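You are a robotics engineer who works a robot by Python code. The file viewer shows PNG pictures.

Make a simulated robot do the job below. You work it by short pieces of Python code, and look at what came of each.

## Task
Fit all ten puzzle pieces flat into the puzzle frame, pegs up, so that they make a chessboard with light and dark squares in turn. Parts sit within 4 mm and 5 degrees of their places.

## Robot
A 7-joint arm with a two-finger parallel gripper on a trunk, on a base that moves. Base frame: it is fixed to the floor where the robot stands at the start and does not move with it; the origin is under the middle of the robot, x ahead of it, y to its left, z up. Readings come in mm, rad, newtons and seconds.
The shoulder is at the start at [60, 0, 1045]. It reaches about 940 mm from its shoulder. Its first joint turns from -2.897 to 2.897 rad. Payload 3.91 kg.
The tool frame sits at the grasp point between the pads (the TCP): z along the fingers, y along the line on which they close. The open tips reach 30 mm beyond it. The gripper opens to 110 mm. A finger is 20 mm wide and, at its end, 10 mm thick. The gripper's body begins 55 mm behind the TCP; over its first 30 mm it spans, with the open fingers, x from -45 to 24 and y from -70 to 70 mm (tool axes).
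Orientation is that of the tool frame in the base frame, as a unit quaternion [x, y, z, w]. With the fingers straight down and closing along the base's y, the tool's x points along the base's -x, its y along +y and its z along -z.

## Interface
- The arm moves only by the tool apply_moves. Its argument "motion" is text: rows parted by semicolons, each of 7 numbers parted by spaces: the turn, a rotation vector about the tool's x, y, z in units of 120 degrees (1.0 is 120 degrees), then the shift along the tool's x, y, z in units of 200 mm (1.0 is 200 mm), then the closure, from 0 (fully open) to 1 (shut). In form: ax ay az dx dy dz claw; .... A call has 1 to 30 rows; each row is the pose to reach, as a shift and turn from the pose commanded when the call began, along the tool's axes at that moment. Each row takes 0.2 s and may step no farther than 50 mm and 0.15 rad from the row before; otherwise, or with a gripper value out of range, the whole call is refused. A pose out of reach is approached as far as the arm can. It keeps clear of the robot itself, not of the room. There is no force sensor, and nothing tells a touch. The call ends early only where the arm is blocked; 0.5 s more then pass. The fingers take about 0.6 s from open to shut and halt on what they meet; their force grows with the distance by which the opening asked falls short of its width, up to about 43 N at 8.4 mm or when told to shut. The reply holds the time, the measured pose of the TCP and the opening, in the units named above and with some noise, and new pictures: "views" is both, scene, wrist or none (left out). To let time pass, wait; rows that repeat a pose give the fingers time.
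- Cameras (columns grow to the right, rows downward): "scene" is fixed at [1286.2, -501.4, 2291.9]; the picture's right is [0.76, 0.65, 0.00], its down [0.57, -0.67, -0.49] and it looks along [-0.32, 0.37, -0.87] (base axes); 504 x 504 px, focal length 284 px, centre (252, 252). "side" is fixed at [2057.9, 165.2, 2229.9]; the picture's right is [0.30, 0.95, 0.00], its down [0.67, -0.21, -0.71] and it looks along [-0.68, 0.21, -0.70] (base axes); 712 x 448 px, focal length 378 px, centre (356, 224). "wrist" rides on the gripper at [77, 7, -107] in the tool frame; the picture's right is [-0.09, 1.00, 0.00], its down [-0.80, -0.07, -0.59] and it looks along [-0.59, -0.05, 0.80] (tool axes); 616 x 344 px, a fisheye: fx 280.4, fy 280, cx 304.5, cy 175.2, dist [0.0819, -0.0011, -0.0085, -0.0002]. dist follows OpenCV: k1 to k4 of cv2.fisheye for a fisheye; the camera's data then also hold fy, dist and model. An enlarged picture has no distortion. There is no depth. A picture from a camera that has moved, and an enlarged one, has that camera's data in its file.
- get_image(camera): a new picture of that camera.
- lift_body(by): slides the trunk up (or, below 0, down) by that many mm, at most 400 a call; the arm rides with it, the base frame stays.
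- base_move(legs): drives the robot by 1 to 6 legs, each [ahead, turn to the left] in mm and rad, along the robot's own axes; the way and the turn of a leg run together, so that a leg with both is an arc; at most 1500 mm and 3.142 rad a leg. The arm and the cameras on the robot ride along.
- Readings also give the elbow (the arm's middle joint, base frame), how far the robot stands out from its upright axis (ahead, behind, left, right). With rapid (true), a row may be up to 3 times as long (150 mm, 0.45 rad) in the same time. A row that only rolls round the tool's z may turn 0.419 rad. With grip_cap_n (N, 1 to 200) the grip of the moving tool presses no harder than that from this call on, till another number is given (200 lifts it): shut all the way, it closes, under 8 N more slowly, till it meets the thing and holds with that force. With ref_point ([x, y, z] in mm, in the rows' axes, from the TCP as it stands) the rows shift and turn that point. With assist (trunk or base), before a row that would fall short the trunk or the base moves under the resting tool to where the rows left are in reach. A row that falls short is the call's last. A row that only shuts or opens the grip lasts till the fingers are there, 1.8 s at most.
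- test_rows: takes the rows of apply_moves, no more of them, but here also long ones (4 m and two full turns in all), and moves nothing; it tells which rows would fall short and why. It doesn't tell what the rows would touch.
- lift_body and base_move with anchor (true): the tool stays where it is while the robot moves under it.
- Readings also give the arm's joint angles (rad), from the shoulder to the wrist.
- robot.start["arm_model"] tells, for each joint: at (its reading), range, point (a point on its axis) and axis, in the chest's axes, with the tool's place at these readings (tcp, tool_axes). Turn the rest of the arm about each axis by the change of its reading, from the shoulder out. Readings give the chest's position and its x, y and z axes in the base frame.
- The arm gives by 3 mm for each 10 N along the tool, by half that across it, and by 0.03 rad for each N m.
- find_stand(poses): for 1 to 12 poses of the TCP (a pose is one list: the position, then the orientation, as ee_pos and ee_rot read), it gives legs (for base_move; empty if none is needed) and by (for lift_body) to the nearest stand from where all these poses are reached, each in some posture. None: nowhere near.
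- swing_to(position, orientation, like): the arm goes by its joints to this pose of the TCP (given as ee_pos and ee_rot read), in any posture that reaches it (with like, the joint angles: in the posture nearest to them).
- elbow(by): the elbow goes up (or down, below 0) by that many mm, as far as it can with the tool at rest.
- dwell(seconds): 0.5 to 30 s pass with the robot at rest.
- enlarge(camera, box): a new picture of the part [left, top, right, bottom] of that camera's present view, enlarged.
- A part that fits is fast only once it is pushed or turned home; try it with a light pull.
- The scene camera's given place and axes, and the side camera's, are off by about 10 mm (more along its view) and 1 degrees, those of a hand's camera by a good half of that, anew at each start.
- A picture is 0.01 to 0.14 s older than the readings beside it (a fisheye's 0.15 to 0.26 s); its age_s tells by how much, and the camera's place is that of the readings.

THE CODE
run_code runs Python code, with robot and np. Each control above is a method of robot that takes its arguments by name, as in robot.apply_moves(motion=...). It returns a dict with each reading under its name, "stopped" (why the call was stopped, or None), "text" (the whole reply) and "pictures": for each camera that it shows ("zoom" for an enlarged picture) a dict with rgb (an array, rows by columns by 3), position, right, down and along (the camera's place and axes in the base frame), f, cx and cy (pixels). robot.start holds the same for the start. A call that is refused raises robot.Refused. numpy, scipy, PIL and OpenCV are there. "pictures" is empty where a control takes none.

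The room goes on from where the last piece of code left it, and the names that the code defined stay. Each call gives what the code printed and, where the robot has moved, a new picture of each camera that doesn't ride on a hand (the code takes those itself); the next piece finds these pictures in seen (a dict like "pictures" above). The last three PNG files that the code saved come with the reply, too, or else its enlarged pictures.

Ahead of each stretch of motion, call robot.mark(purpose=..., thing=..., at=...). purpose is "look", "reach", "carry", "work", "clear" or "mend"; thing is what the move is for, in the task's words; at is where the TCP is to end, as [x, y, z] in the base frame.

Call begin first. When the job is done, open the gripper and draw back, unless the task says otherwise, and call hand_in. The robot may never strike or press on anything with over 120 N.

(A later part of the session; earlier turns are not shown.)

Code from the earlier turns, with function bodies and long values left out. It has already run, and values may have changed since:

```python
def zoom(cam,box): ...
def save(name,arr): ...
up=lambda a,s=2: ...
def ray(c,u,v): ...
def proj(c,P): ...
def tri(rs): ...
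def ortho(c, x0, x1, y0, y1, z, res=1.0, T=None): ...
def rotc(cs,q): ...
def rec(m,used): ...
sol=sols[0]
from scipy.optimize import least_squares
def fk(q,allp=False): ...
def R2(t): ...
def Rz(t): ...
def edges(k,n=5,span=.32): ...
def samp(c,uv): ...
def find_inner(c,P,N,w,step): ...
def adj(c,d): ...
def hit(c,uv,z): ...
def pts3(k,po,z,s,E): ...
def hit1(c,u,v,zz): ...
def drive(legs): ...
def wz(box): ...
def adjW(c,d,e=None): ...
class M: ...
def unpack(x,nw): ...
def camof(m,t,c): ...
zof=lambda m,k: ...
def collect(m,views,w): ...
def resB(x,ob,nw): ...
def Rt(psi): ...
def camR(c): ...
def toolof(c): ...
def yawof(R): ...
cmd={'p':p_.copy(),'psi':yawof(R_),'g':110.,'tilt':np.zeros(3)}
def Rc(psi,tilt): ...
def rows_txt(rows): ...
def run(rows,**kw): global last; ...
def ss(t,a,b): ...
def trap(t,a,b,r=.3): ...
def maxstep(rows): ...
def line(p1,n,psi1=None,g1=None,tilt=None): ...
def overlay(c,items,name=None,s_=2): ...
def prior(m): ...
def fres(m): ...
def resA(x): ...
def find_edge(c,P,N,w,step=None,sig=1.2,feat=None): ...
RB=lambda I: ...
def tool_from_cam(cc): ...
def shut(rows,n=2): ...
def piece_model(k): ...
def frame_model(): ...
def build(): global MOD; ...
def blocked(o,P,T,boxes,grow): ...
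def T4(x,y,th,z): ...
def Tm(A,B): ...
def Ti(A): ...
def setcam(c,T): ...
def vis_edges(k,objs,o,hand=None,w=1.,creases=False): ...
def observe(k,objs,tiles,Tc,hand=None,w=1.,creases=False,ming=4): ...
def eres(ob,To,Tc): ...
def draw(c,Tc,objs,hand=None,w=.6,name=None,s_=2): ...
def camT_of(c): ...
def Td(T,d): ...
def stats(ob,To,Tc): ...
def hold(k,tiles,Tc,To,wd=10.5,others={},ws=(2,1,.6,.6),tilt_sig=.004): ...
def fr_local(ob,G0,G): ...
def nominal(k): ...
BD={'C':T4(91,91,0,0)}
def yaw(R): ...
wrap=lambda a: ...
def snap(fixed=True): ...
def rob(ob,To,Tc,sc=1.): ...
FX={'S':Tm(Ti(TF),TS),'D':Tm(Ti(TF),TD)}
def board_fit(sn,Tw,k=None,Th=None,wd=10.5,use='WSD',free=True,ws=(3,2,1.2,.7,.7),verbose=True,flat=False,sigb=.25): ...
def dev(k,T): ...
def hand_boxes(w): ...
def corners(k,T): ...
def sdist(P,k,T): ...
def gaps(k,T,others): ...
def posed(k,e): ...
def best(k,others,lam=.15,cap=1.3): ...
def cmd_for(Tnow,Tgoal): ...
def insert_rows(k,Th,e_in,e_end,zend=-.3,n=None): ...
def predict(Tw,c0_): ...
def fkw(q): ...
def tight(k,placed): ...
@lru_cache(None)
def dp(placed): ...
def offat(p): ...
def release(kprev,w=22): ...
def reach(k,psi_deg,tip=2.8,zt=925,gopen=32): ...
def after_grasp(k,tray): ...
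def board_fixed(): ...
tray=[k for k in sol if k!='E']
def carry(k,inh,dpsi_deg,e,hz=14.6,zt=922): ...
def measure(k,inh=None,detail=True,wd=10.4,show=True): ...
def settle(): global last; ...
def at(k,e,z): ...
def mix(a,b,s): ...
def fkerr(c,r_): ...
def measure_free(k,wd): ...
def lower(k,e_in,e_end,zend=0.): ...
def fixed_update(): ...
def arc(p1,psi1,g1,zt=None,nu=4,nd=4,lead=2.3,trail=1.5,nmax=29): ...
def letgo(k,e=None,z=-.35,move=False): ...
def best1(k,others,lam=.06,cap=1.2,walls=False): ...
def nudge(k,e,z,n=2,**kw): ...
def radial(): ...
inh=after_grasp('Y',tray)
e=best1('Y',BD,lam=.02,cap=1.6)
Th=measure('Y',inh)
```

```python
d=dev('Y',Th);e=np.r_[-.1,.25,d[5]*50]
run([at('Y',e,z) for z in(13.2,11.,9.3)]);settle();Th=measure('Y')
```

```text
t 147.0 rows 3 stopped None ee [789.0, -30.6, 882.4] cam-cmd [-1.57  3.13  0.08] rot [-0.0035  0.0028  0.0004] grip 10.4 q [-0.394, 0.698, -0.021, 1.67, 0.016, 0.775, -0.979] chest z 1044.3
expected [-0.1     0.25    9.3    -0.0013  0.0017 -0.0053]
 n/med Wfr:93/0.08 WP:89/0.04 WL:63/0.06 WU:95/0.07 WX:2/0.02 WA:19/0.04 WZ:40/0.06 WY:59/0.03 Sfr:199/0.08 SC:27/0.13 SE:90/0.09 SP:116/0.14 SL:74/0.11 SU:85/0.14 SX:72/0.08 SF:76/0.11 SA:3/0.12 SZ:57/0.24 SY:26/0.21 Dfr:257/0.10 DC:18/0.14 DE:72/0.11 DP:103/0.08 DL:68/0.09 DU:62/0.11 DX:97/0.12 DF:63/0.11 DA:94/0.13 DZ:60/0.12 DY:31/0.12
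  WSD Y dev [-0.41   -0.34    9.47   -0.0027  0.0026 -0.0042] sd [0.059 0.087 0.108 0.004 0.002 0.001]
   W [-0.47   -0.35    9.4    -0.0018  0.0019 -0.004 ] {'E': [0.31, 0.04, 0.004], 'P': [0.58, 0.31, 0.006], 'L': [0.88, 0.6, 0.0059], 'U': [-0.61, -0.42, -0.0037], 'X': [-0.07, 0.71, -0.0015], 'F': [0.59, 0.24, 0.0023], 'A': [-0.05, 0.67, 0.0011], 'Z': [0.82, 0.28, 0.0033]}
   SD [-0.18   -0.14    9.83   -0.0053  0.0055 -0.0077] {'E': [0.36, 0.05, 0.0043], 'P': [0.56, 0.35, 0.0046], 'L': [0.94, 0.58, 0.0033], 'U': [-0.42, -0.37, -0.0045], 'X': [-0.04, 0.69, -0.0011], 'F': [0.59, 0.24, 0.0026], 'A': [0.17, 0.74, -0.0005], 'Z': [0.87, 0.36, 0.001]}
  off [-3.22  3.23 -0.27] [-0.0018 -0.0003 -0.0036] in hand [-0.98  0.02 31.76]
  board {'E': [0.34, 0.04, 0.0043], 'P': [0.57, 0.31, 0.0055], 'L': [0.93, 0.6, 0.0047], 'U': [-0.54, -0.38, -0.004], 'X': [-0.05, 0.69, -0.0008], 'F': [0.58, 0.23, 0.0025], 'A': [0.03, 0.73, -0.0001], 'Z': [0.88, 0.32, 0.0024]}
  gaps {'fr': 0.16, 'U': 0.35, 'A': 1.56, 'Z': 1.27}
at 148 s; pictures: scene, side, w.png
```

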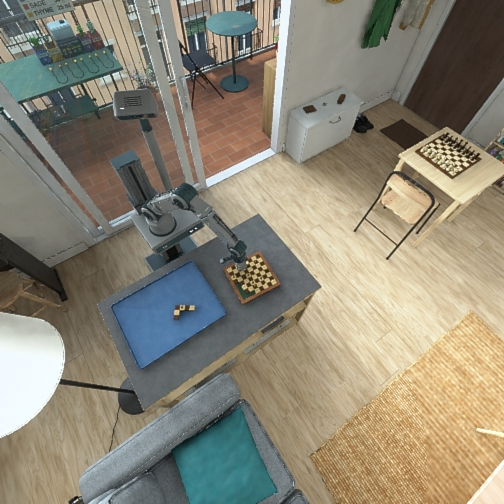

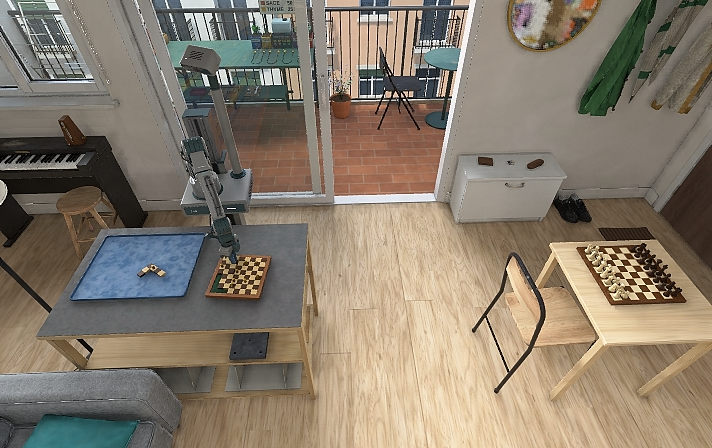

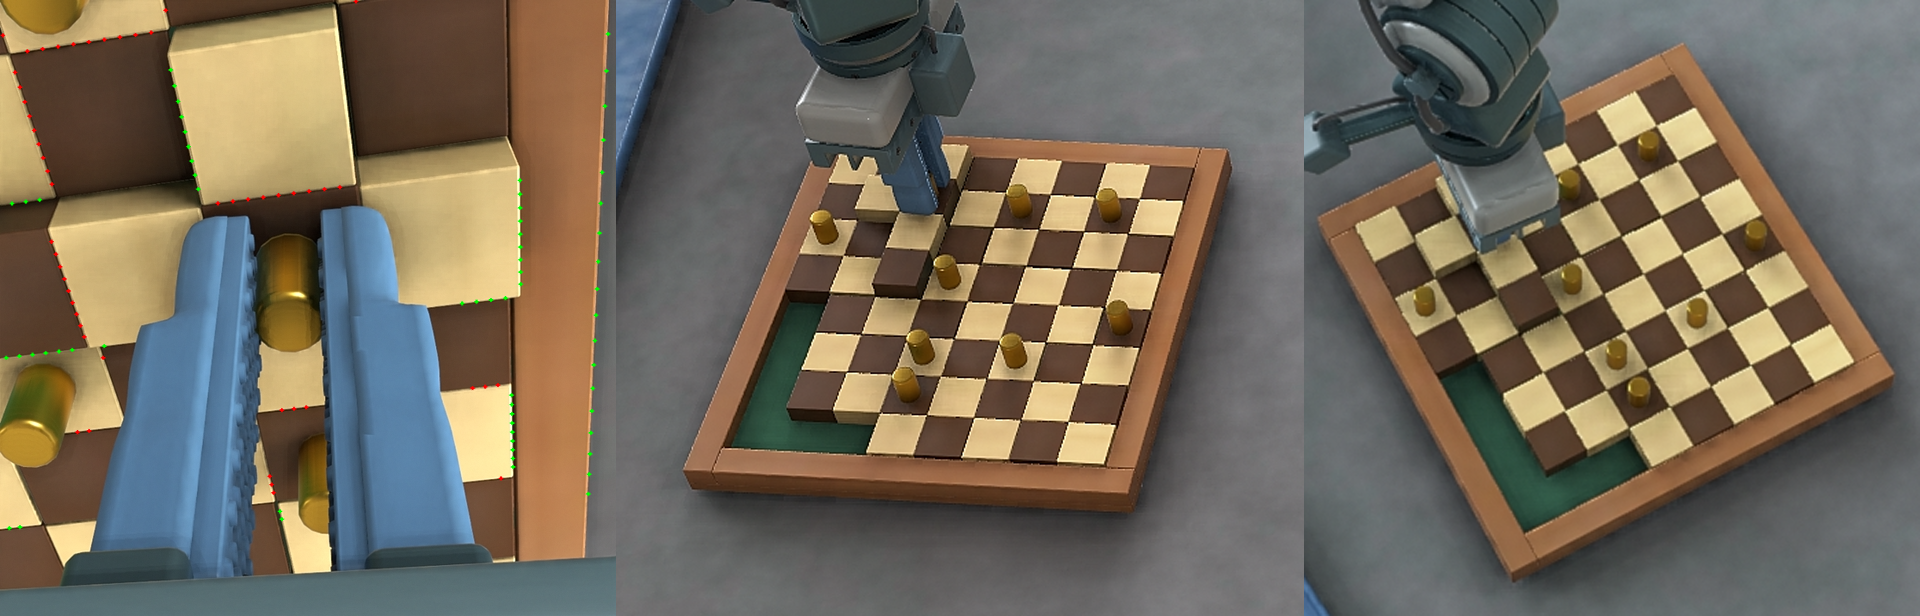

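```python
run([at('Y',[-.05,.05,-.2],z) for z in(7.5,4.2,1.2,-.1)]);settle();Th=measure('Y')
```

```text
t 148.5 rows 4 stopped None ee [789.3, -29.9, 873.5] cam-cmd [-1.95  2.71  1.13] rot [-0.0029  0.002  -0.0013] grip 10.4 q [-0.393, 0.714, -0.019, 1.672, 0.016, 0.757, -0.977] chest z 1044.4
expected [-0.05    0.05   -0.1    -0.0027  0.0026 -0.004 ]
 n/med Wfr:90/0.09 WP:75/0.04 WL:53/0.05 WU:91/0.06 WA:16/0.05 WZ:45/0.06 WY:41/0.04 Sfr:199/0.09 SC:27/0.15 SE:90/0.10 SP:116/0.14 SL:74/0.10 SU:84/0.13 SX:69/0.07 SF:76/0.10 SA:2/0.05 SZ:57/0.25 SY:17/0.20 Dfr:256/0.11 DC:18/0.14 DE:72/0.12 DP:103/0.07 DL:68/0.08 DU:61/0.13 DX:97/0.12 DF:63/0.11 DA:94/0.12 DZ:60/0.10 DY:21/0.12
  WSD Y dev [-0.2     0.15    0.12   -0.0015  0.0026 -0.0054] sd [0.059 0.093 0.11  0.005 0.003 0.002]
   W [-0.27    0.16    0.03    0.0012  0.0017 -0.0041] {'E': [0.34, 0.04, 0.0043], 'P': [0.63, 0.31, 0.0053], 'L': [0.91, 0.59, 0.0062], 'U': [-0.6, -0.41, -0.0029], 'X': [-0.05, 0.69, -0.0008], 'F': [0.58, 0.23, 0.0025], 'A': [-0.07, 0.68, 0.0011], 'Z': [0.81, 0.27, 0.0036]}
   SD [ 0.82    1.03    1.44   -0.0001 -0.0018 -0.0301] {'E': [0.36, 0.05, 0.0044], 'P': [0.57, 0.34, 0.0048], 'L': [0.94, 0.58, 0.0034], 'U': [-0.41, -0.32, -0.0036], 'X': [-0.03, 0.7, -0.0011], 'F': [0.59, 0.24, 0.0027], 'A': [0.17, 0.74, -0.0008], 'Z': [0.84, 0.34, 0.0012]}
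  off [-3.34  3.3   0.04] [-0.0006 -0.0007 -0.0037] in hand [-1.01  0.03 31.85]
  board {'E': [0.34, 0.04, 0.0043], 'P': [0.57, 0.31, 0.005], 'L': [0.94, 0.59, 0.0048], 'U': [-0.53, -0.36, -0.0034], 'X': [-0.05, 0.69, -0.0011], 'F': [0.58, 0.23, 0.0025], 'A': [0.02, 0.74, -0.0004], 'Z': [0.86, 0.32, 0.0025]}
  gaps {'fr': 0.35, 'U': 0.52, 'A': 1.04, 'Z': 0.79}
at 149 s; pictures: scene, side, w.png
```

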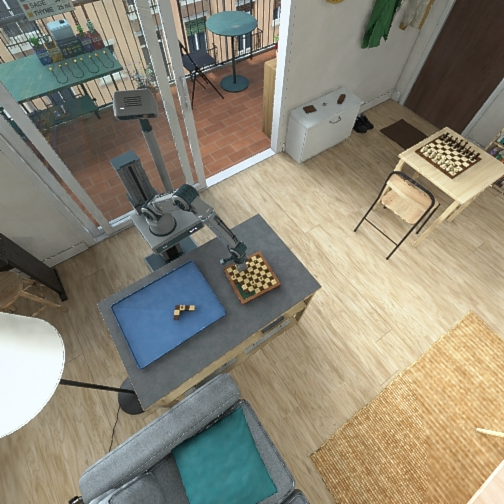

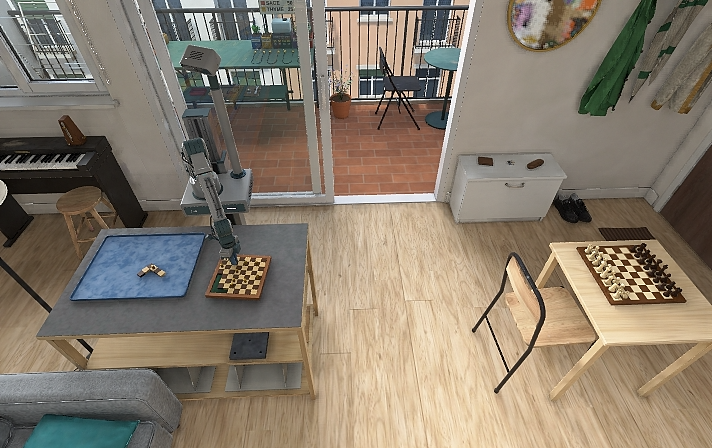

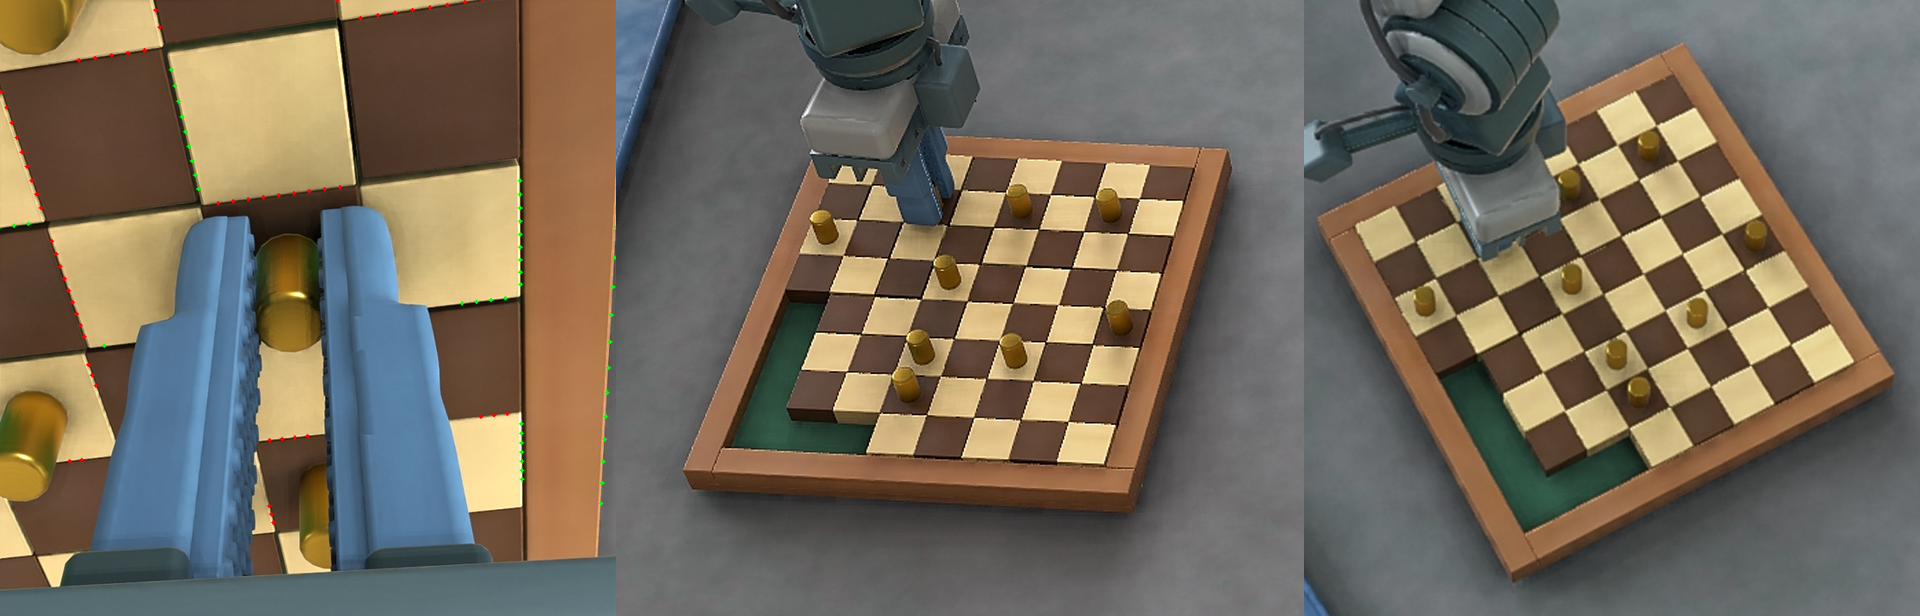

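```python
letgo('Y',z=-.3)
r=reach('V',-50,tip=2.5);settle()
inh=after_grasp('V',tray);snf=fixed_update()
e=best1('V',BD,lam=.02,cap=1.6,walls=True);print(e,gaps('V',posed('V',e),BD))
```

```text
t 150.0 rows 3 stopped None ee [790.3, -30.8, 872.8] cam-cmd [-1.26  2.72  0.64] rot [-0.0034  0.0015 -0.002 ] grip 21.4 q [-0.41, 0.717, -0.042, 1.672, 0.037, 0.756, -0.993] chest z 1044.7
25 every row is in reach
t 155.9 rows 26 stopped None ee [700.5, -395.5, 868.4] cam-cmd [ 0.36  2.45 -1.84] rot [0.0015 0.0016 0.0017] grip 10.0 q [-0.03, 0.745, -0.503, 1.756, 0.49, 0.77, -0.059] chest z 1043.8
{'V': (84, 0.03)} in hand [-0.47  0.01 32.04] moved [ 0.5  -0.29] 0.0027 off [-0.89  2.98 -1.2 ] [0.0014 0.0026 0.0015]
 n/med Sfr:225/0.08 SC:27/0.12 SE:90/0.11 SP:116/0.12 SL:74/0.08 SU:93/0.11 SX:90/0.08 SF:76/0.11 SA:84/0.10 SZ:57/0.22 SY:66/0.11 Dfr:280/0.11 DC:18/0.16 DE:72/0.12 DP:103/0.08 DL:68/0.08 DU:112/0.14 DX:97/0.10 DF:63/0.11 DA:94/0.12 DZ:60/0.10 DY:66/0.10
  E was [0.34   0.04   0.0043] now [0.38   0.04   0.0046]
  P was [0.57  0.31  0.005] now [0.57   0.36   0.0044]
  L was [0.94   0.59   0.0048] now [0.95   0.59   0.0032]
  U was [-0.53   -0.36   -0.0034] now [-0.37   -0.33   -0.0038]
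  X was [-0.05    0.69   -0.0011] now [-0.02    0.71   -0.0012]
  F was [0.58   0.23   0.0025] now [0.62   0.24   0.0021]
  A was [ 0.02    0.74   -0.0004] now [ 0.11    0.76   -0.0003]
  Z was [0.86   0.32   0.0025] now [0.85   0.36   0.0008]
  Y was [-0.2     0.15   -0.0054] now [-0.03    0.11   -0.0066]
[ 0.4193 -0.0966  0.    ] {'fr': np.float64(0.20066398462242319), 'P': np.float64(0.20174376402347605), 'L': np.float64(1.2895786730776848), 'U': np.float64(1.3752782643569716), 'Z': np.float64(1.1023777354649855)}
at 156 s; pictures: scene, side, w.png
```

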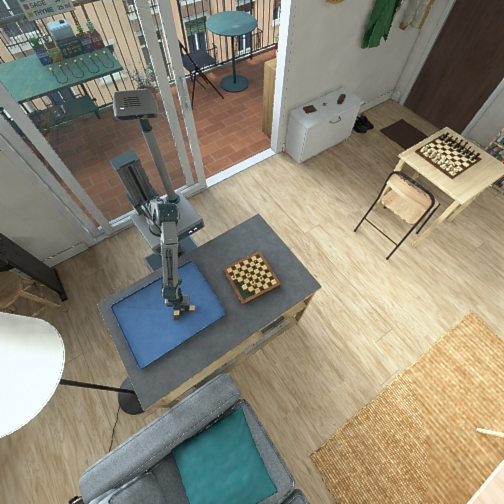

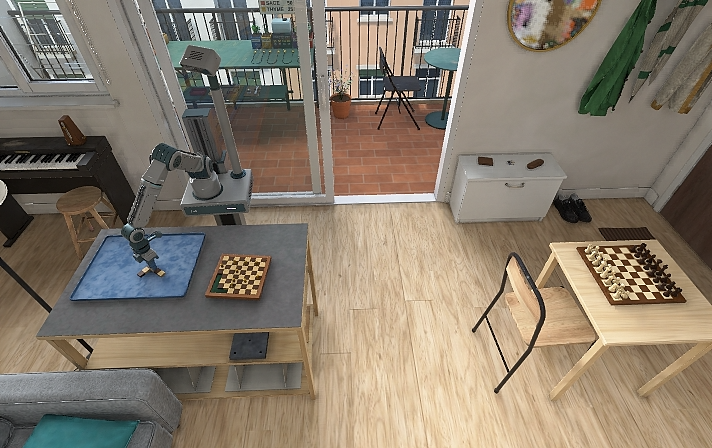

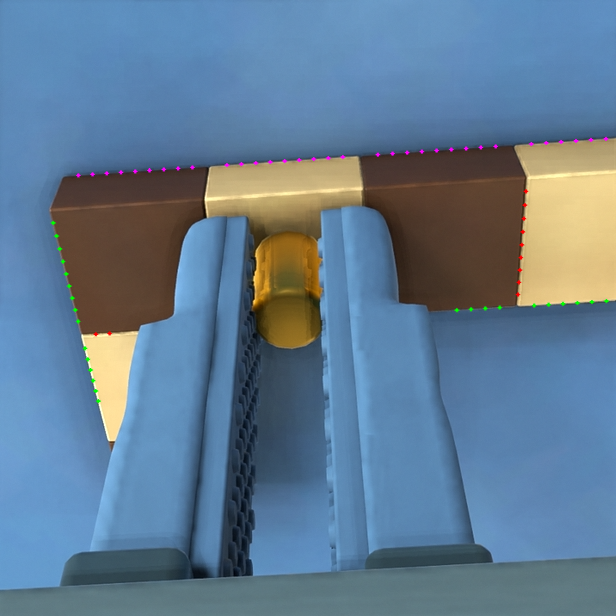

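```python
YOFF=[-.001]
r=carry('V',inh,119,np.array([1.3,-.3,0]),hz=15.);settle();Th=measure('V',inh)
```

```text
25 69.5 every row is in reach
t 161.7 rows 25 stopped None ee [893.0, -126.5, 888.4] cam-cmd [-2.67  1.68 -1.05] rot [-0.0045 -0.0027 -0.0004] grip 10.0 q [-0.227, 0.909, -0.042, 1.225, 0.037, 1.007, -1.239] chest z 1044.0
expected [ 1.32   -0.28   14.98    0.0027  0.0011 -0.    ]
 n/med Wfr:129/0.08 WP:8/0.15 WL:7/0.02 WU:79/0.11 WA:5/0.01 WZ:37/0.09 WY:64/0.08 WV:82/0.02 Sfr:138/0.07 SC:27/0.11 SE:90/0.12 SP:43/0.11 SX:61/0.10 SF:63/0.12 Dfr:216/0.12 DC:18/0.14 DE:72/0.12 DP:79/0.08 DL:68/0.08 DU:62/0.09 DX:97/0.12 DF:63/0.11 DA:94/0.10 DZ:60/0.11 DY:66/0.11 DV:105/0.13
  WSD V dev [ 0.61   -1.23   15.68    0.0014 -0.0045 -0.0033] sd [0.074 0.05  0.095 0.004 0.002 0.001]
   W [ 0.53   -1.21   15.67   -0.0002 -0.0086 -0.0053] {'E': [0.38, 0.04, 0.0046], 'P': [0.57, 0.21, 0.004], 'L': [0.99, 0.54, 0.0042], 'U': [-0.56, -0.42, -0.0045], 'X': [-0.02, 0.71, -0.0012], 'F': [0.62, 0.24, 0.0021], 'A': [0.13, 0.76, -0.0], 'Z': [0.93, 0.16, 0.0013], 'Y': [-0.21, 0.03, -0.0059]}
   SD [-0.85   -2.21   13.59    0.0052  0.0052 -0.0057] {'E': [0.38, 0.1, 0.0045], 'P': [0.54, 0.44, 0.0028], 'L': [0.9, 0.59, 0.0035], 'U': [-0.36, -0.33, -0.004], 'X': [-0.01, 0.76, -0.0009], 'F': [0.62, 0.29, 0.0023], 'A': [0.2, 0.78, -0.0009], 'Z': [0.85, 0.35, 0.0026], 'Y': [-0.09, 0.11, -0.0065]}
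  off [-3.24  3.47 -0.4 ] [-0.001  -0.0042 -0.0037] in hand [-0.33  0.14 31.78]
  board {'E': [0.36, 0.08, 0.0044], 'P': [0.52, 0.38, 0.0031], 'L': [0.92, 0.57, 0.0048], 'U': [-0.53, -0.37, -0.0044], 'X': [-0.02, 0.75, -0.0011], 'F': [0.61, 0.27, 0.0022], 'A': [0.16, 0.77, -0.0012], 'Z': [0.88, 0.26, 0.0017], 'Y': [-0.22, 0.1, -0.0058]}
  gaps {'fr': -0.73, 'P': 0.58, 'L': 2.25, 'U': 1.77, 'Z': 1.94}
at 162 s; pictures: scene, side, w.png
```

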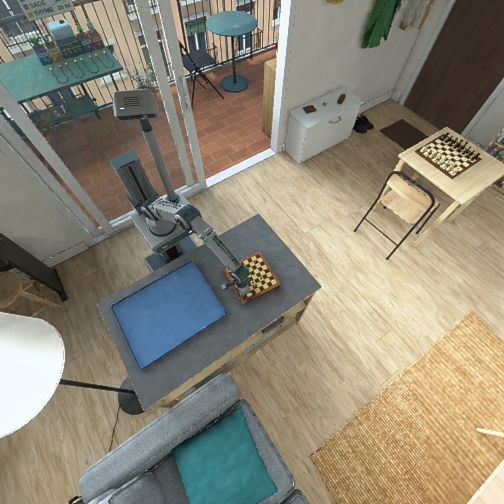

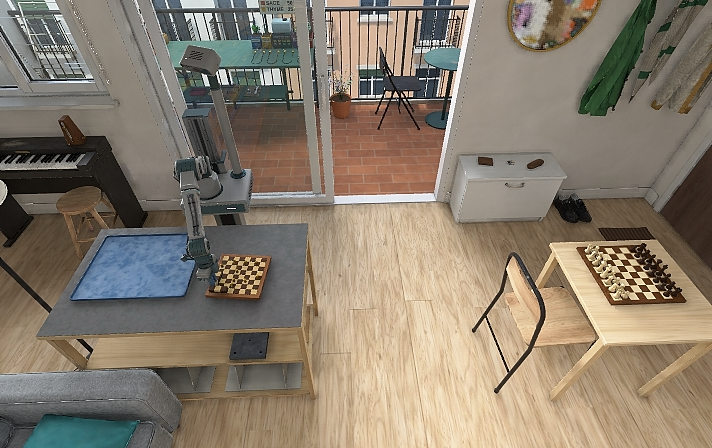

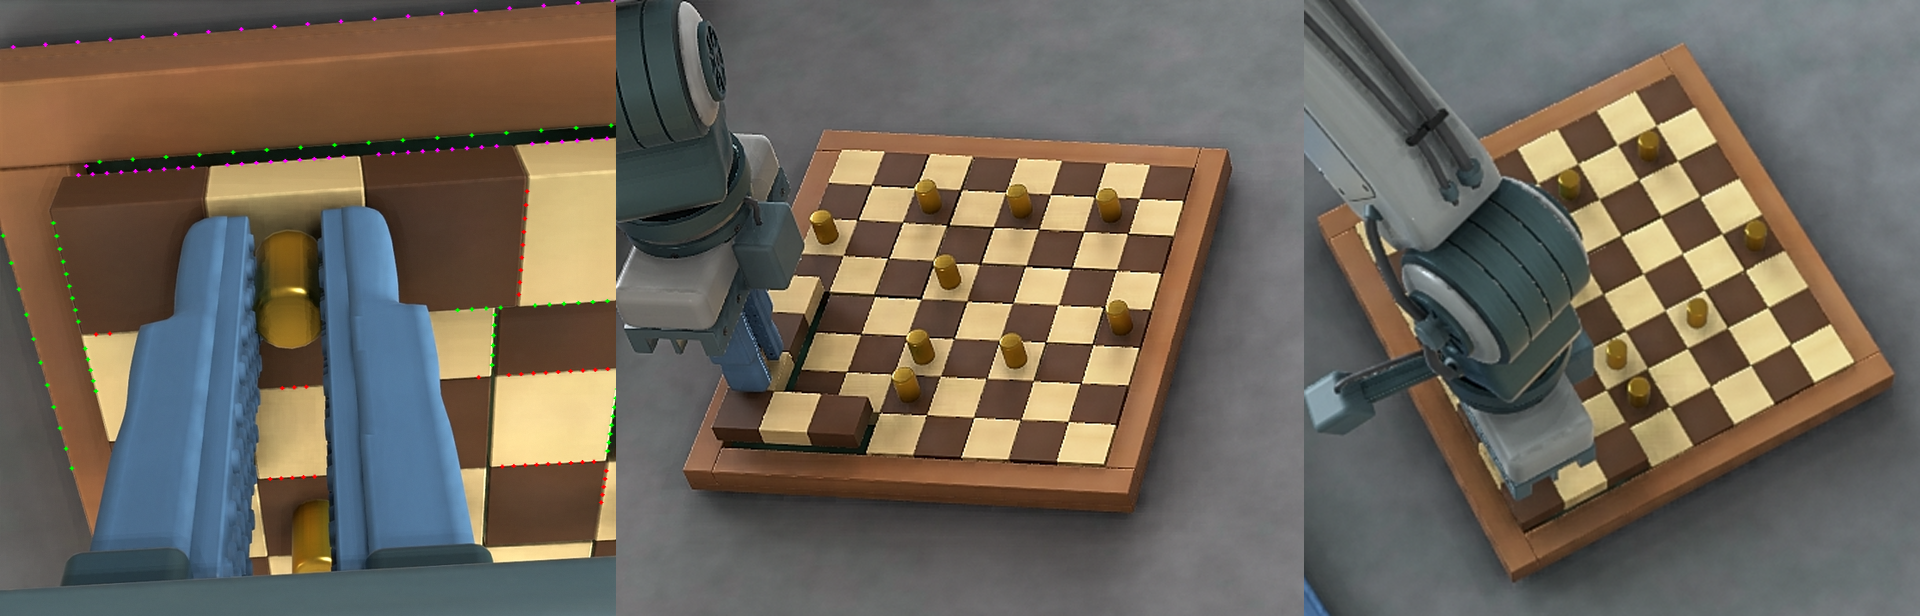

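```python
d=dev('V',Th);e=np.r_[1.15,-.35,d[5]*50]
run([at('V',mix(np.r_[d[:2],e[2]],e,s),z) for s,z in((.6,14.5),(1,12.7),(1,11.1),(1,10.3))]);settle();Th=measure('V')
```

```text
t 163.1 rows 4 stopped None ee [892.6, -125.9, 884.8] cam-cmd [-2.28  3.18 -0.39] rot [-0.0012 -0.0013 -0.0012] grip 10.0 q [-0.229, 0.918, -0.042, 1.22, 0.037, 1.0, -1.236] chest z 1044.0
expected [ 1.15   -0.35   10.3     0.0014 -0.0045 -0.0033]
 n/med Wfr:110/0.09 WP:8/0.12 WL:8/0.02 WU:80/0.12 WA:3/0.02 WZ:35/0.09 WY:64/0.07 WV:45/0.03 Sfr:139/0.06 SC:27/0.12 SE:89/0.12 SP:41/0.10 SX:60/0.10 SF:61/0.12 Dfr:202/0.11 DC:18/0.17 DE:72/0.12 DP:74/0.08 DL:68/0.09 DU:42/0.11 DX:97/0.12 DF:63/0.11 DA:94/0.10 DZ:51/0.11 DY:66/0.12 DV:44/0.13
  WSD V dev [ 1.      0.5    10.43    0.0023 -0.0075 -0.0063] sd [0.095 0.084 0.136 0.005 0.003 0.002]
   W [ 0.95    0.36   10.55    0.002  -0.0099 -0.0082] {'E': [0.36, 0.08, 0.0044], 'P': [0.52, 0.22, 0.0024], 'L': [0.94, 0.51, 0.0052], 'U': [-0.63, -0.43, -0.0045], 'X': [-0.02, 0.75, -0.0011], 'F': [0.61, 0.27, 0.0022], 'A': [0.16, 0.77, -0.0012], 'Z': [0.92, 0.12, 0.0016], 'Y': [-0.23, -0.0, -0.0059]}
   SD [-2.36   -1.83    5.75    0.0001 -0.     -0.0054] {'E': [0.37, 0.1, 0.0044], 'P': [0.53, 0.44, 0.003], 'L': [0.89, 0.58, 0.0037], 'U': [-0.42, -0.42, -0.0055], 'X': [-0.01, 0.76, -0.001], 'F': [0.61, 0.29, 0.0023], 'A': [0.19, 0.8, -0.0014], 'Z': [0.85, 0.33, 0.0033], 'Y': [-0.14, 0.11, -0.0059]}
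  off [-2.96  4.27 -0.16] [-0.001  -0.0037 -0.0034] in hand [-0.35  0.25 31.89]
  board {'E': [0.38, 0.06, 0.0043], 'P': [0.52, 0.37, 0.0028], 'L': [0.93, 0.55, 0.0052], 'U': [-0.53, -0.39, -0.0045], 'X': [-0.01, 0.74, -0.0011], 'F': [0.62, 0.25, 0.0023], 'A': [0.18, 0.77, -0.0018], 'Z': [0.89, 0.22, 0.0022], 'Y': [-0.21, 0.07, -0.0055]}
  gaps {'fr': -0.79, 'P': 0.38, 'L': 0.38, 'U': 2.15, 'Z': -0.03}
at 164 s; pictures: scene, side, w.png
```

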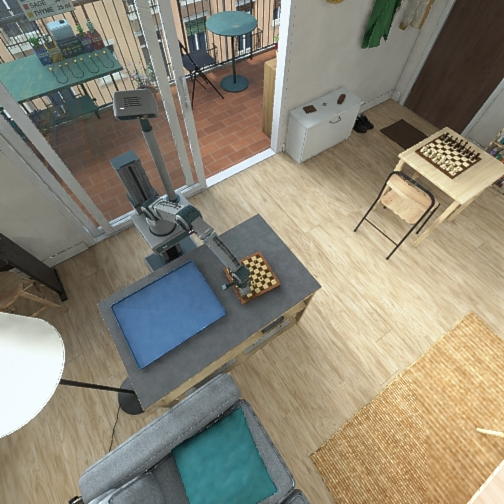

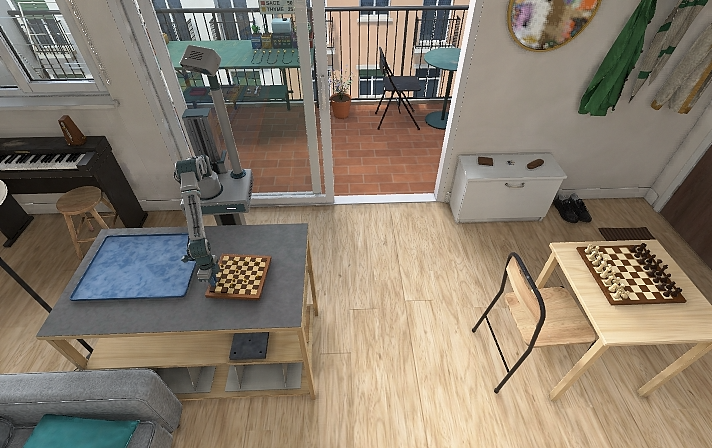

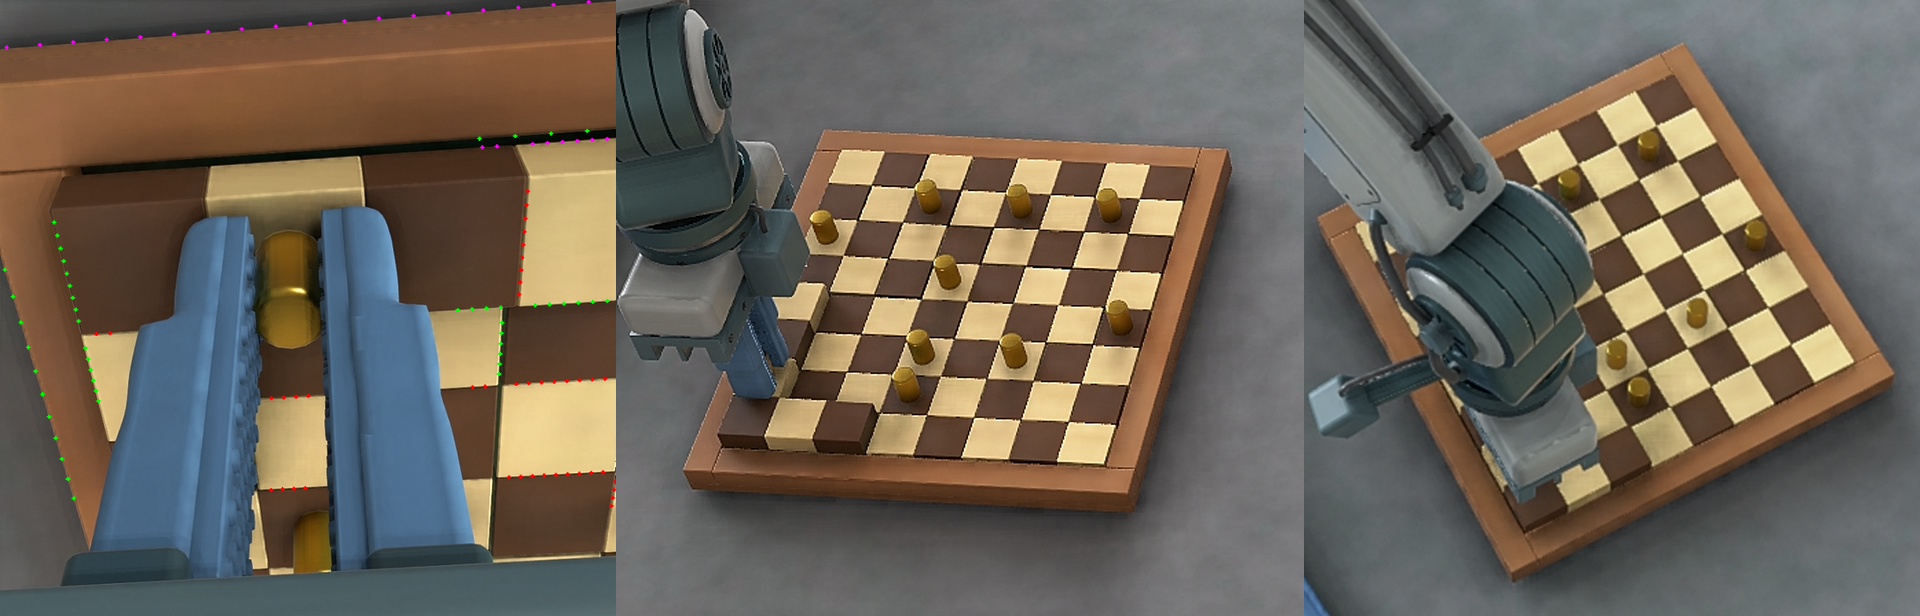

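```python
d=dev('V',Th);e0=np.r_[d[:2],d[5]*50];e1=np.array([-.15,.15,-.08])
run([at('V',mix(e0,e1,s),z) for s,z in((.5,10.3),(1,10.1),(1,8.8),(1,7.))]);settle();Th=measure('V',detail=False)
```

```text
t 164.7 rows 4 stopped None ee [893.7, -126.5, 883.4] cam-cmd [-2.    2.9   0.47] rot [-0.0037 -0.0017  0.002 ] grip 10.0 q [-0.227, 0.92, -0.038, 1.223, 0.035, 0.997, -1.244] chest z 1044.0
expected [-0.15    0.15    7.      0.0023 -0.0075 -0.0016]
 n/med Wfr:110/0.08 WP:7/0.14 WL:8/0.02 WU:81/0.11 WA:1/0.00 WZ:28/0.04 WY:64/0.07 WV:46/0.03 Sfr:138/0.07 SC:27/0.13 SE:89/0.12 SP:41/0.12 SX:61/0.09 SF:61/0.12 Dfr:203/0.11 DC:18/0.17 DE:72/0.12 DP:75/0.10 DL:68/0.09 DU:42/0.11 DX:97/0.12 DF:63/0.11 DA:94/0.10 DZ:51/0.10 DY:66/0.11 DV:44/0.12
  WSD V dev [ 0.64    0.02    7.92    0.0012 -0.0098  0.001 ] sd [0.09  0.083 0.13  0.005 0.003 0.002]
  off [-2.23  3.88  0.73] [-0.0017 -0.0035  0.0004] in hand [-0.35  0.28 31.86]
  board {'E': [0.38, 0.05, 0.004], 'P': [0.32, 0.37, 0.0036], 'L': [0.87, 0.54, 0.0056], 'U': [-0.53, -0.38, -0.0047], 'X': [0.0, 0.74, -0.001], 'F': [0.64, 0.25, 0.0022], 'A': [0.2, 0.75, -0.0018], 'Z': [0.91, 0.21, 0.0023], 'Y': [-0.2, 0.08, -0.0058]}
  gaps {'fr': -0.03, 'P': 0.7, 'L': 1.12, 'U': 1.73, 'Z': 0.93}
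at 165 s; pictures: scene, side, w.png
```

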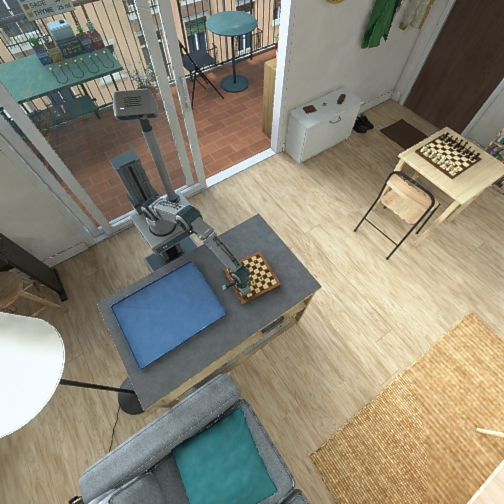

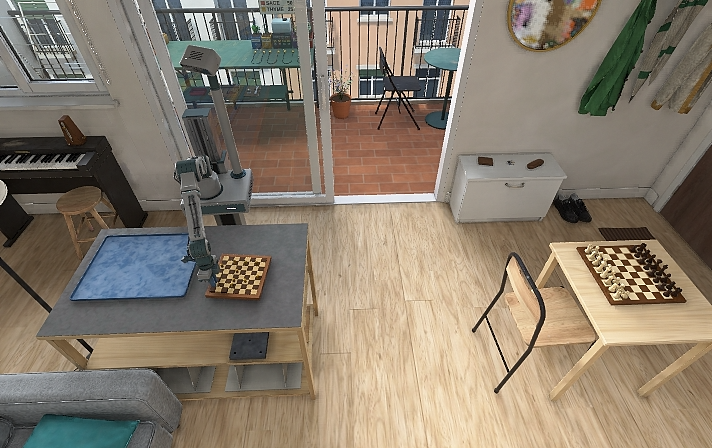

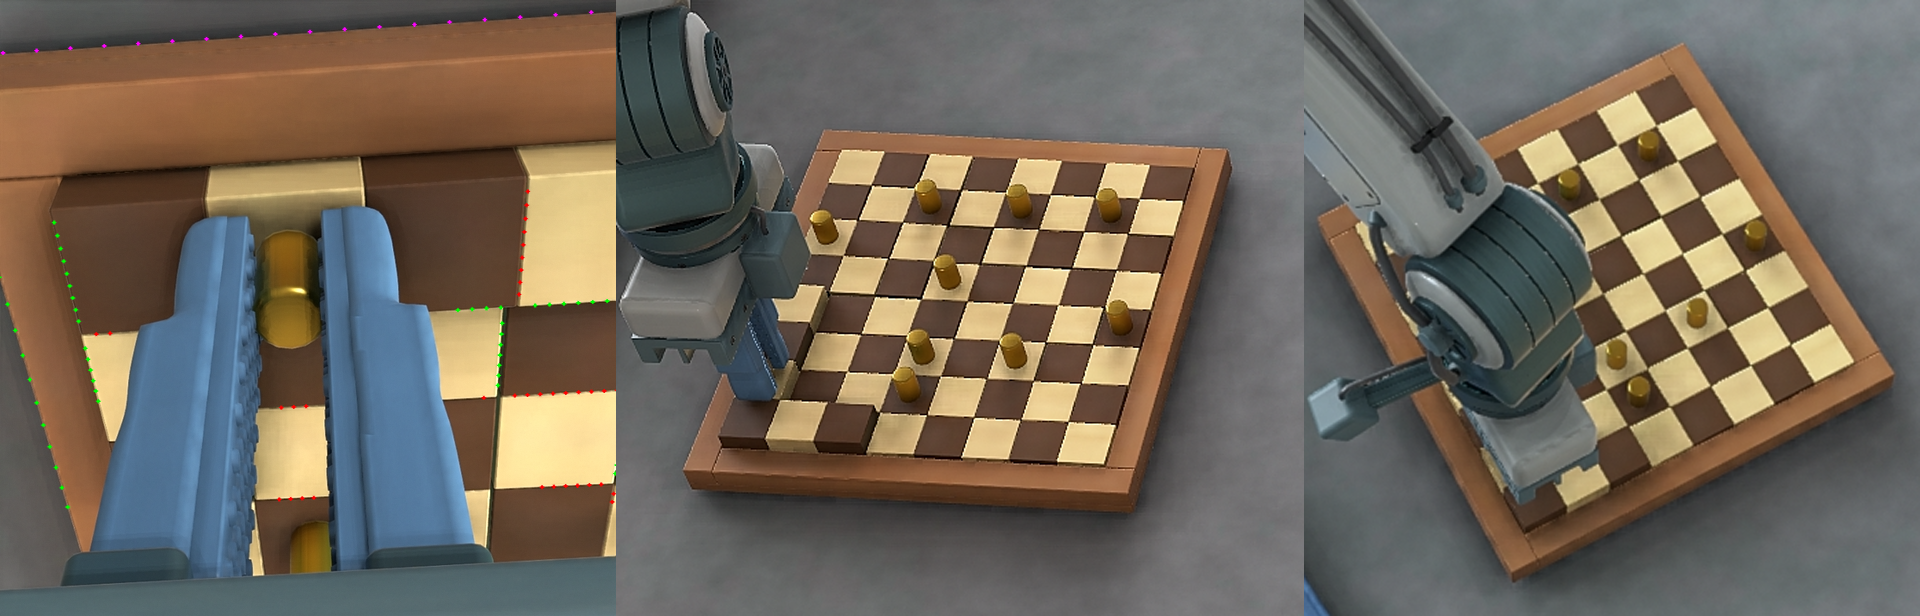

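```python
run([at('V',[.3,.05,.05],z) for z in(6.2,3.4,1.1,.1)]);settle();Th=measure('V',detail=False)
```

```text
t 166.0 rows 4 stopped None ee [891.6, -125.8, 875.1] cam-cmd [-2.1   3.07  0.97] rot [-0.0024 -0.0012  0.0014] grip 10.0 q [-0.225, 0.929, -0.037, 1.232, 0.035, 0.979, -1.243] chest z 1044.0
expected [ 0.3     0.05    0.1     0.0012 -0.0098  0.001 ]
 n/med Wfr:109/0.10 WP:3/0.03 WL:10/0.02 WU:81/0.10 WZ:18/0.03 WY:49/0.09 WV:42/0.03 Sfr:137/0.06 SC:27/0.11 SE:90/0.11 SP:42/0.11 SX:65/0.10 SF:63/0.11 Dfr:201/0.10 DC:18/0.19 DE:72/0.11 DP:77/0.11 DL:66/0.09 DU:39/0.12 DX:97/0.12 DF:63/0.11 DA:94/0.10 DZ:51/0.11 DY:66/0.12 DV:35/0.10
  WSD V dev [-0.41   -0.17    0.02    0.0032 -0.0069  0.0007] sd [0.104 0.108 0.171 0.006 0.004 0.003]
  off [-3.01  3.82  0.49] [ 0.001  -0.0026 -0.0019] in hand [-0.39  0.23 31.7 ]
  board {'E': [0.39, 0.1, 0.0035], 'P': [0.01, 0.38, 0.0014], 'L': [0.6, 0.48, 0.0028], 'U': [-0.51, -0.37, -0.005], 'X': [0.03, 0.75, -0.001], 'F': [0.65, 0.26, 0.0023], 'A': [0.23, 0.78, -0.0016], 'Z': [0.96, 0.2, 0.0024], 'Y': [-0.17, 0.09, -0.0053]}
  gaps {'fr': 0.41, 'P': 0.12, 'L': 1.28, 'U': 0.66, 'Z': 1.08}
at 167 s; pictures: scene, side, w.png
```

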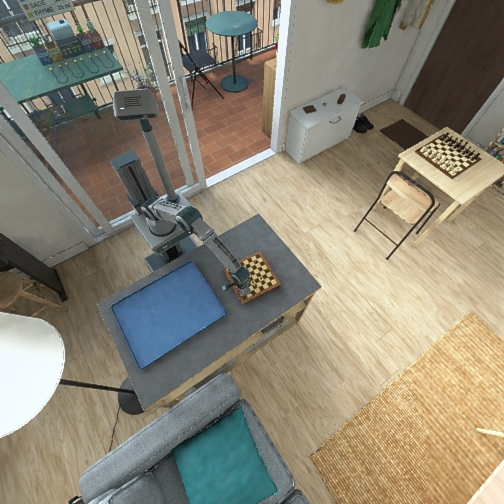

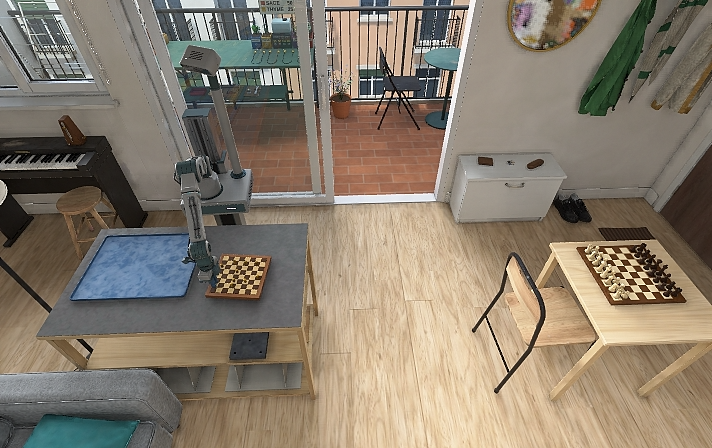

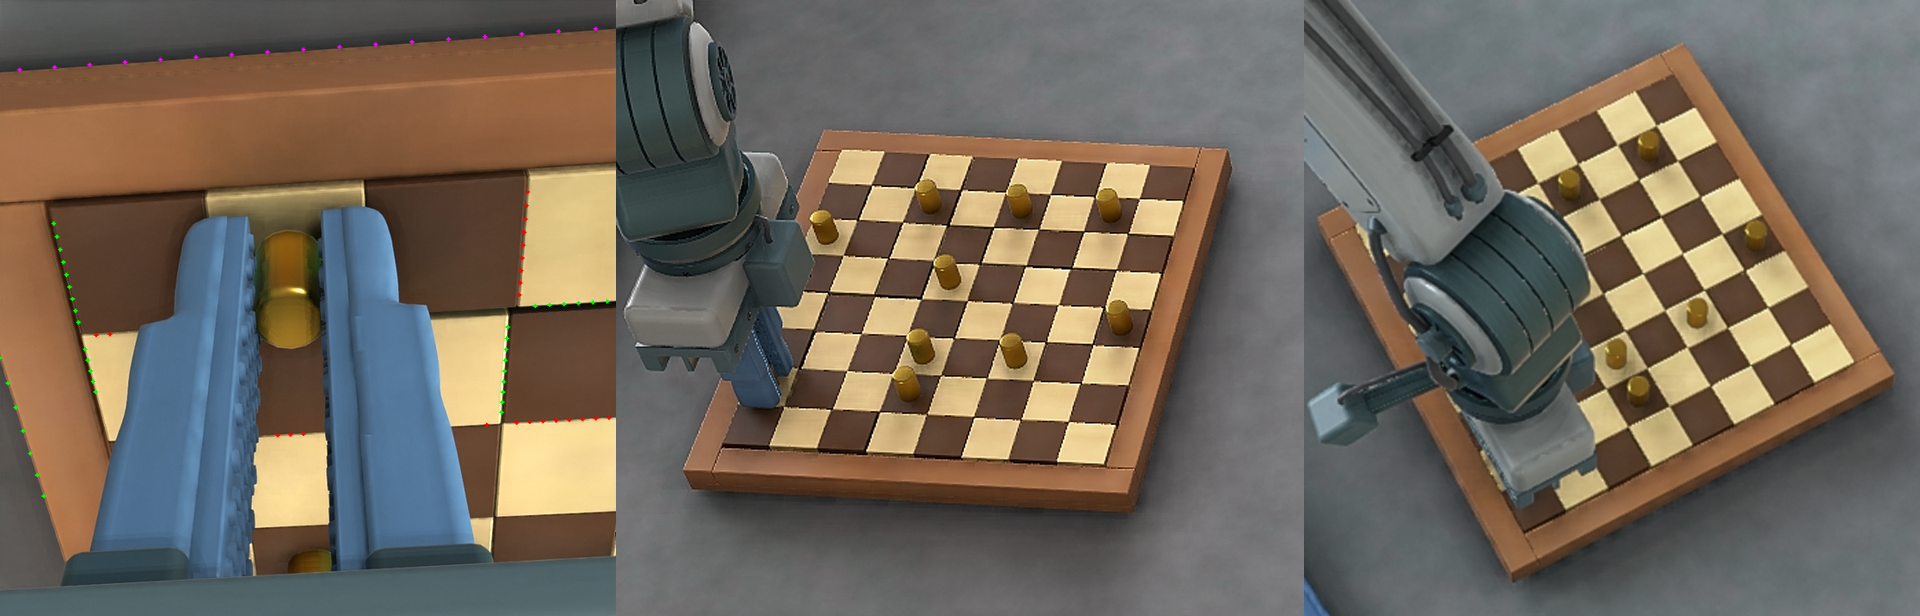

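```python
letgo('V',z=-.3)
goal=np.array([680,-190,1030.])
rows=arc(goal,cmd['psi'],110,zt=1030,nu=9,nd=1,lead=1.8,trail=0)
print(len(rows),robot.test_rows(motion=rows_txt(rows))['text'],[(np.round(p-cmd['p']).tolist(),round(g)) for p,_,g,_ in rows[:4]])
robot.mark(purpose='clear',thing='finished chessboard',at=goal.tolist())
r=run(rows);settle()
snf=fixed_update()
# height and tilt of every piece, free in six ways, from both fixed cameras
_,cams,objs=board_fixed()
for k in sol:
    T=objs[k]
    for it in range(2):
        ob=[(cams[c],observe(k,{**objs,k:T},snf[c],cams[c],None,1.5,ming=2)) for c in 'SD']
        f=least_squares(lambda d:np.concatenate([rob(o,Td(T,d),C) for C,o in ob]+[d/[5,5,5,.05,.05,.05]]),np.zeros(6),x_scale=[1,1,1,.01,.01,.01]);T=Td(T,f.x)
    d=dev(k,T);print(k,'mm',d[:3],'deg',np.degrees(d[3:]).round(1))
print('frame shift',[(Tm(cams[c],Ti(FX[c]))[1].round(2)) for c in 'SD'])
save('w.png',up(snf['S'][0]['rgb']));save('w2.png',up(snf['D'][0]['rgb']))
```

```text
t 167.5 rows 3 stopped None ee [891.0, -127.0, 873.2] cam-cmd [-2.38  2.21 -0.48] rot [-0.002   0.0017 -0.0019] grip 21.5 q [-0.225, 0.932, -0.037, 1.23, 0.037, 0.981, -1.243] chest z 1044.0
10 every row is in reach [([0.0, 0.0, 5.0], 21), ([-0.0, -0.0, 20.0], 21), ([-8.0, -2.0, 41.0], 24), ([-36.0, -10.0, 66.0], 36)]
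t 170.0 rows 10 stopped None ee [678.2, -185.5, 1031.0] cam-cmd [-0.54  3.65 -1.29] rot [-0.0002 -0.0007  0.0027] grip 108.2 q [-0.099, 0.23, -0.042, 1.958, 0.012, 0.953, -1.377] chest z 1044.0
 n/med Sfr:195/0.08 SC:27/0.11 SE:90/0.11 SP:81/0.10 SL:66/0.14 SU:84/0.11 SX:90/0.07 SF:76/0.10 SA:84/0.10 SZ:48/0.17 SY:66/0.12 SV:76/0.12 Dfr:234/0.10 DC:18/0.17 DE:72/0.10 DP:77/0.10 DL:68/0.12 DU:105/0.16 DX:97/0.11 DF:63/0.10 DA:94/0.13 DZ:51/0.09 DY:66/0.10 DV:87/0.12
  E was [0.39   0.1    0.0035] now [0.37   0.12   0.0037]
  P was [0.01   0.38   0.0014] now [-0.1     0.42   -0.0008]
  L was [0.6    0.48   0.0028] now [ 0.52    0.52   -0.0004]
  U was [-0.51  -0.37  -0.005] now [-0.33   -0.3    -0.0036]
  X was [ 0.03   0.75  -0.001] now [-0.01    0.72   -0.0011]
  F was [0.65   0.26   0.0023] now [0.62   0.27   0.0024]
  A was [ 0.23    0.78   -0.0016] now [ 0.13    0.78   -0.0005]
  Z was [0.96   0.2    0.0024] now [ 0.86    0.37   -0.0001]
  Y was [-0.17    0.09   -0.0053] now [-0.03    0.14   -0.0065]
  V was [-0.41   -0.17    0.0007] now [-0.41   -0.27    0.0016]
 n/med Sfr:195/0.08 SC:27/0.10 SE:90/0.10 SP:81/0.10 SL:66/0.13 SU:84/0.11 SX:90/0.07 SF:76/0.10 SA:84/0.10 SZ:48/0.16 SY:66/0.12 SV:76/0.12 Dfr:234/0.10 DC:18/0.17 DE:72/0.10 DP:77/0.09 DL:68/0.12 DU:105/0.16 DX:97/0.11 DF:63/0.10 DA:94/0.12 DZ:51/0.10 DY:66/0.11 DV:87/0.12
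  E was [0.37   0.12   0.0037] now [0.37   0.12   0.0037]
  P was [-0.1     0.42   -0.0008] now [-0.1     0.42   -0.0009]
  L was [ 0.52    0.52   -0.0004] now [ 0.51    0.52   -0.0005]
  U was [-0.33   -0.3    -0.0036] now [-0.32   -0.29   -0.0035]
  X was [-0.01    0.72   -0.0011] now [-0.01    0.72   -0.0011]
  F was [0.62   0.27   0.0024] now [0.62   0.27   0.0024]
  A was [ 0.13    0.78   -0.0005] now [ 0.13    0.79   -0.0005]
  Z was [ 0.86    0.37   -0.0001] now [ 0.87    0.38   -0.0006]
  Y was [-0.03    0.14   -0.0065] now [-0.03    0.14   -0.0066]
  V was [-0.41   -0.27    0.0016] now [-0.41   -0.27    0.0016]
U mm [-0.27 -0.27  0.14] deg [-0.4 -0.  -0.2]
Y mm [0.09 0.14 0.19] deg [ 0.2  0.1 -0.4]
A mm [ 0.07  0.79 -0.03] deg [ 0.  -0.3 -0. ]
X mm [-0.03  0.74 -0.01] deg [-0.2 -0.1  0. ]
Z mm [0.9  0.4  0.12] deg [ 0.5  0.2 -0.2]
F mm [ 0.55  0.28 -0.15] deg [-0.   0.1  0.2]
V mm [-0.41 -0.28 -0.12] deg [0.6 0.2 0.1]
L mm [0.61 0.54 0.09] deg [-0.   0.2 -0.1]
E mm [ 0.29  0.12 -0.18] deg [ 0.1 -0.1  0.2]
P mm [-0.12  0.42 -0.04] deg [ 0.2  0.  -0.1]
frame shift [array([ 0.23,  0.01, -0.  ]), array([0.18, 0.17, 0.02])]
at 170 s; pictures: scene, side, w.png, w2.png
```

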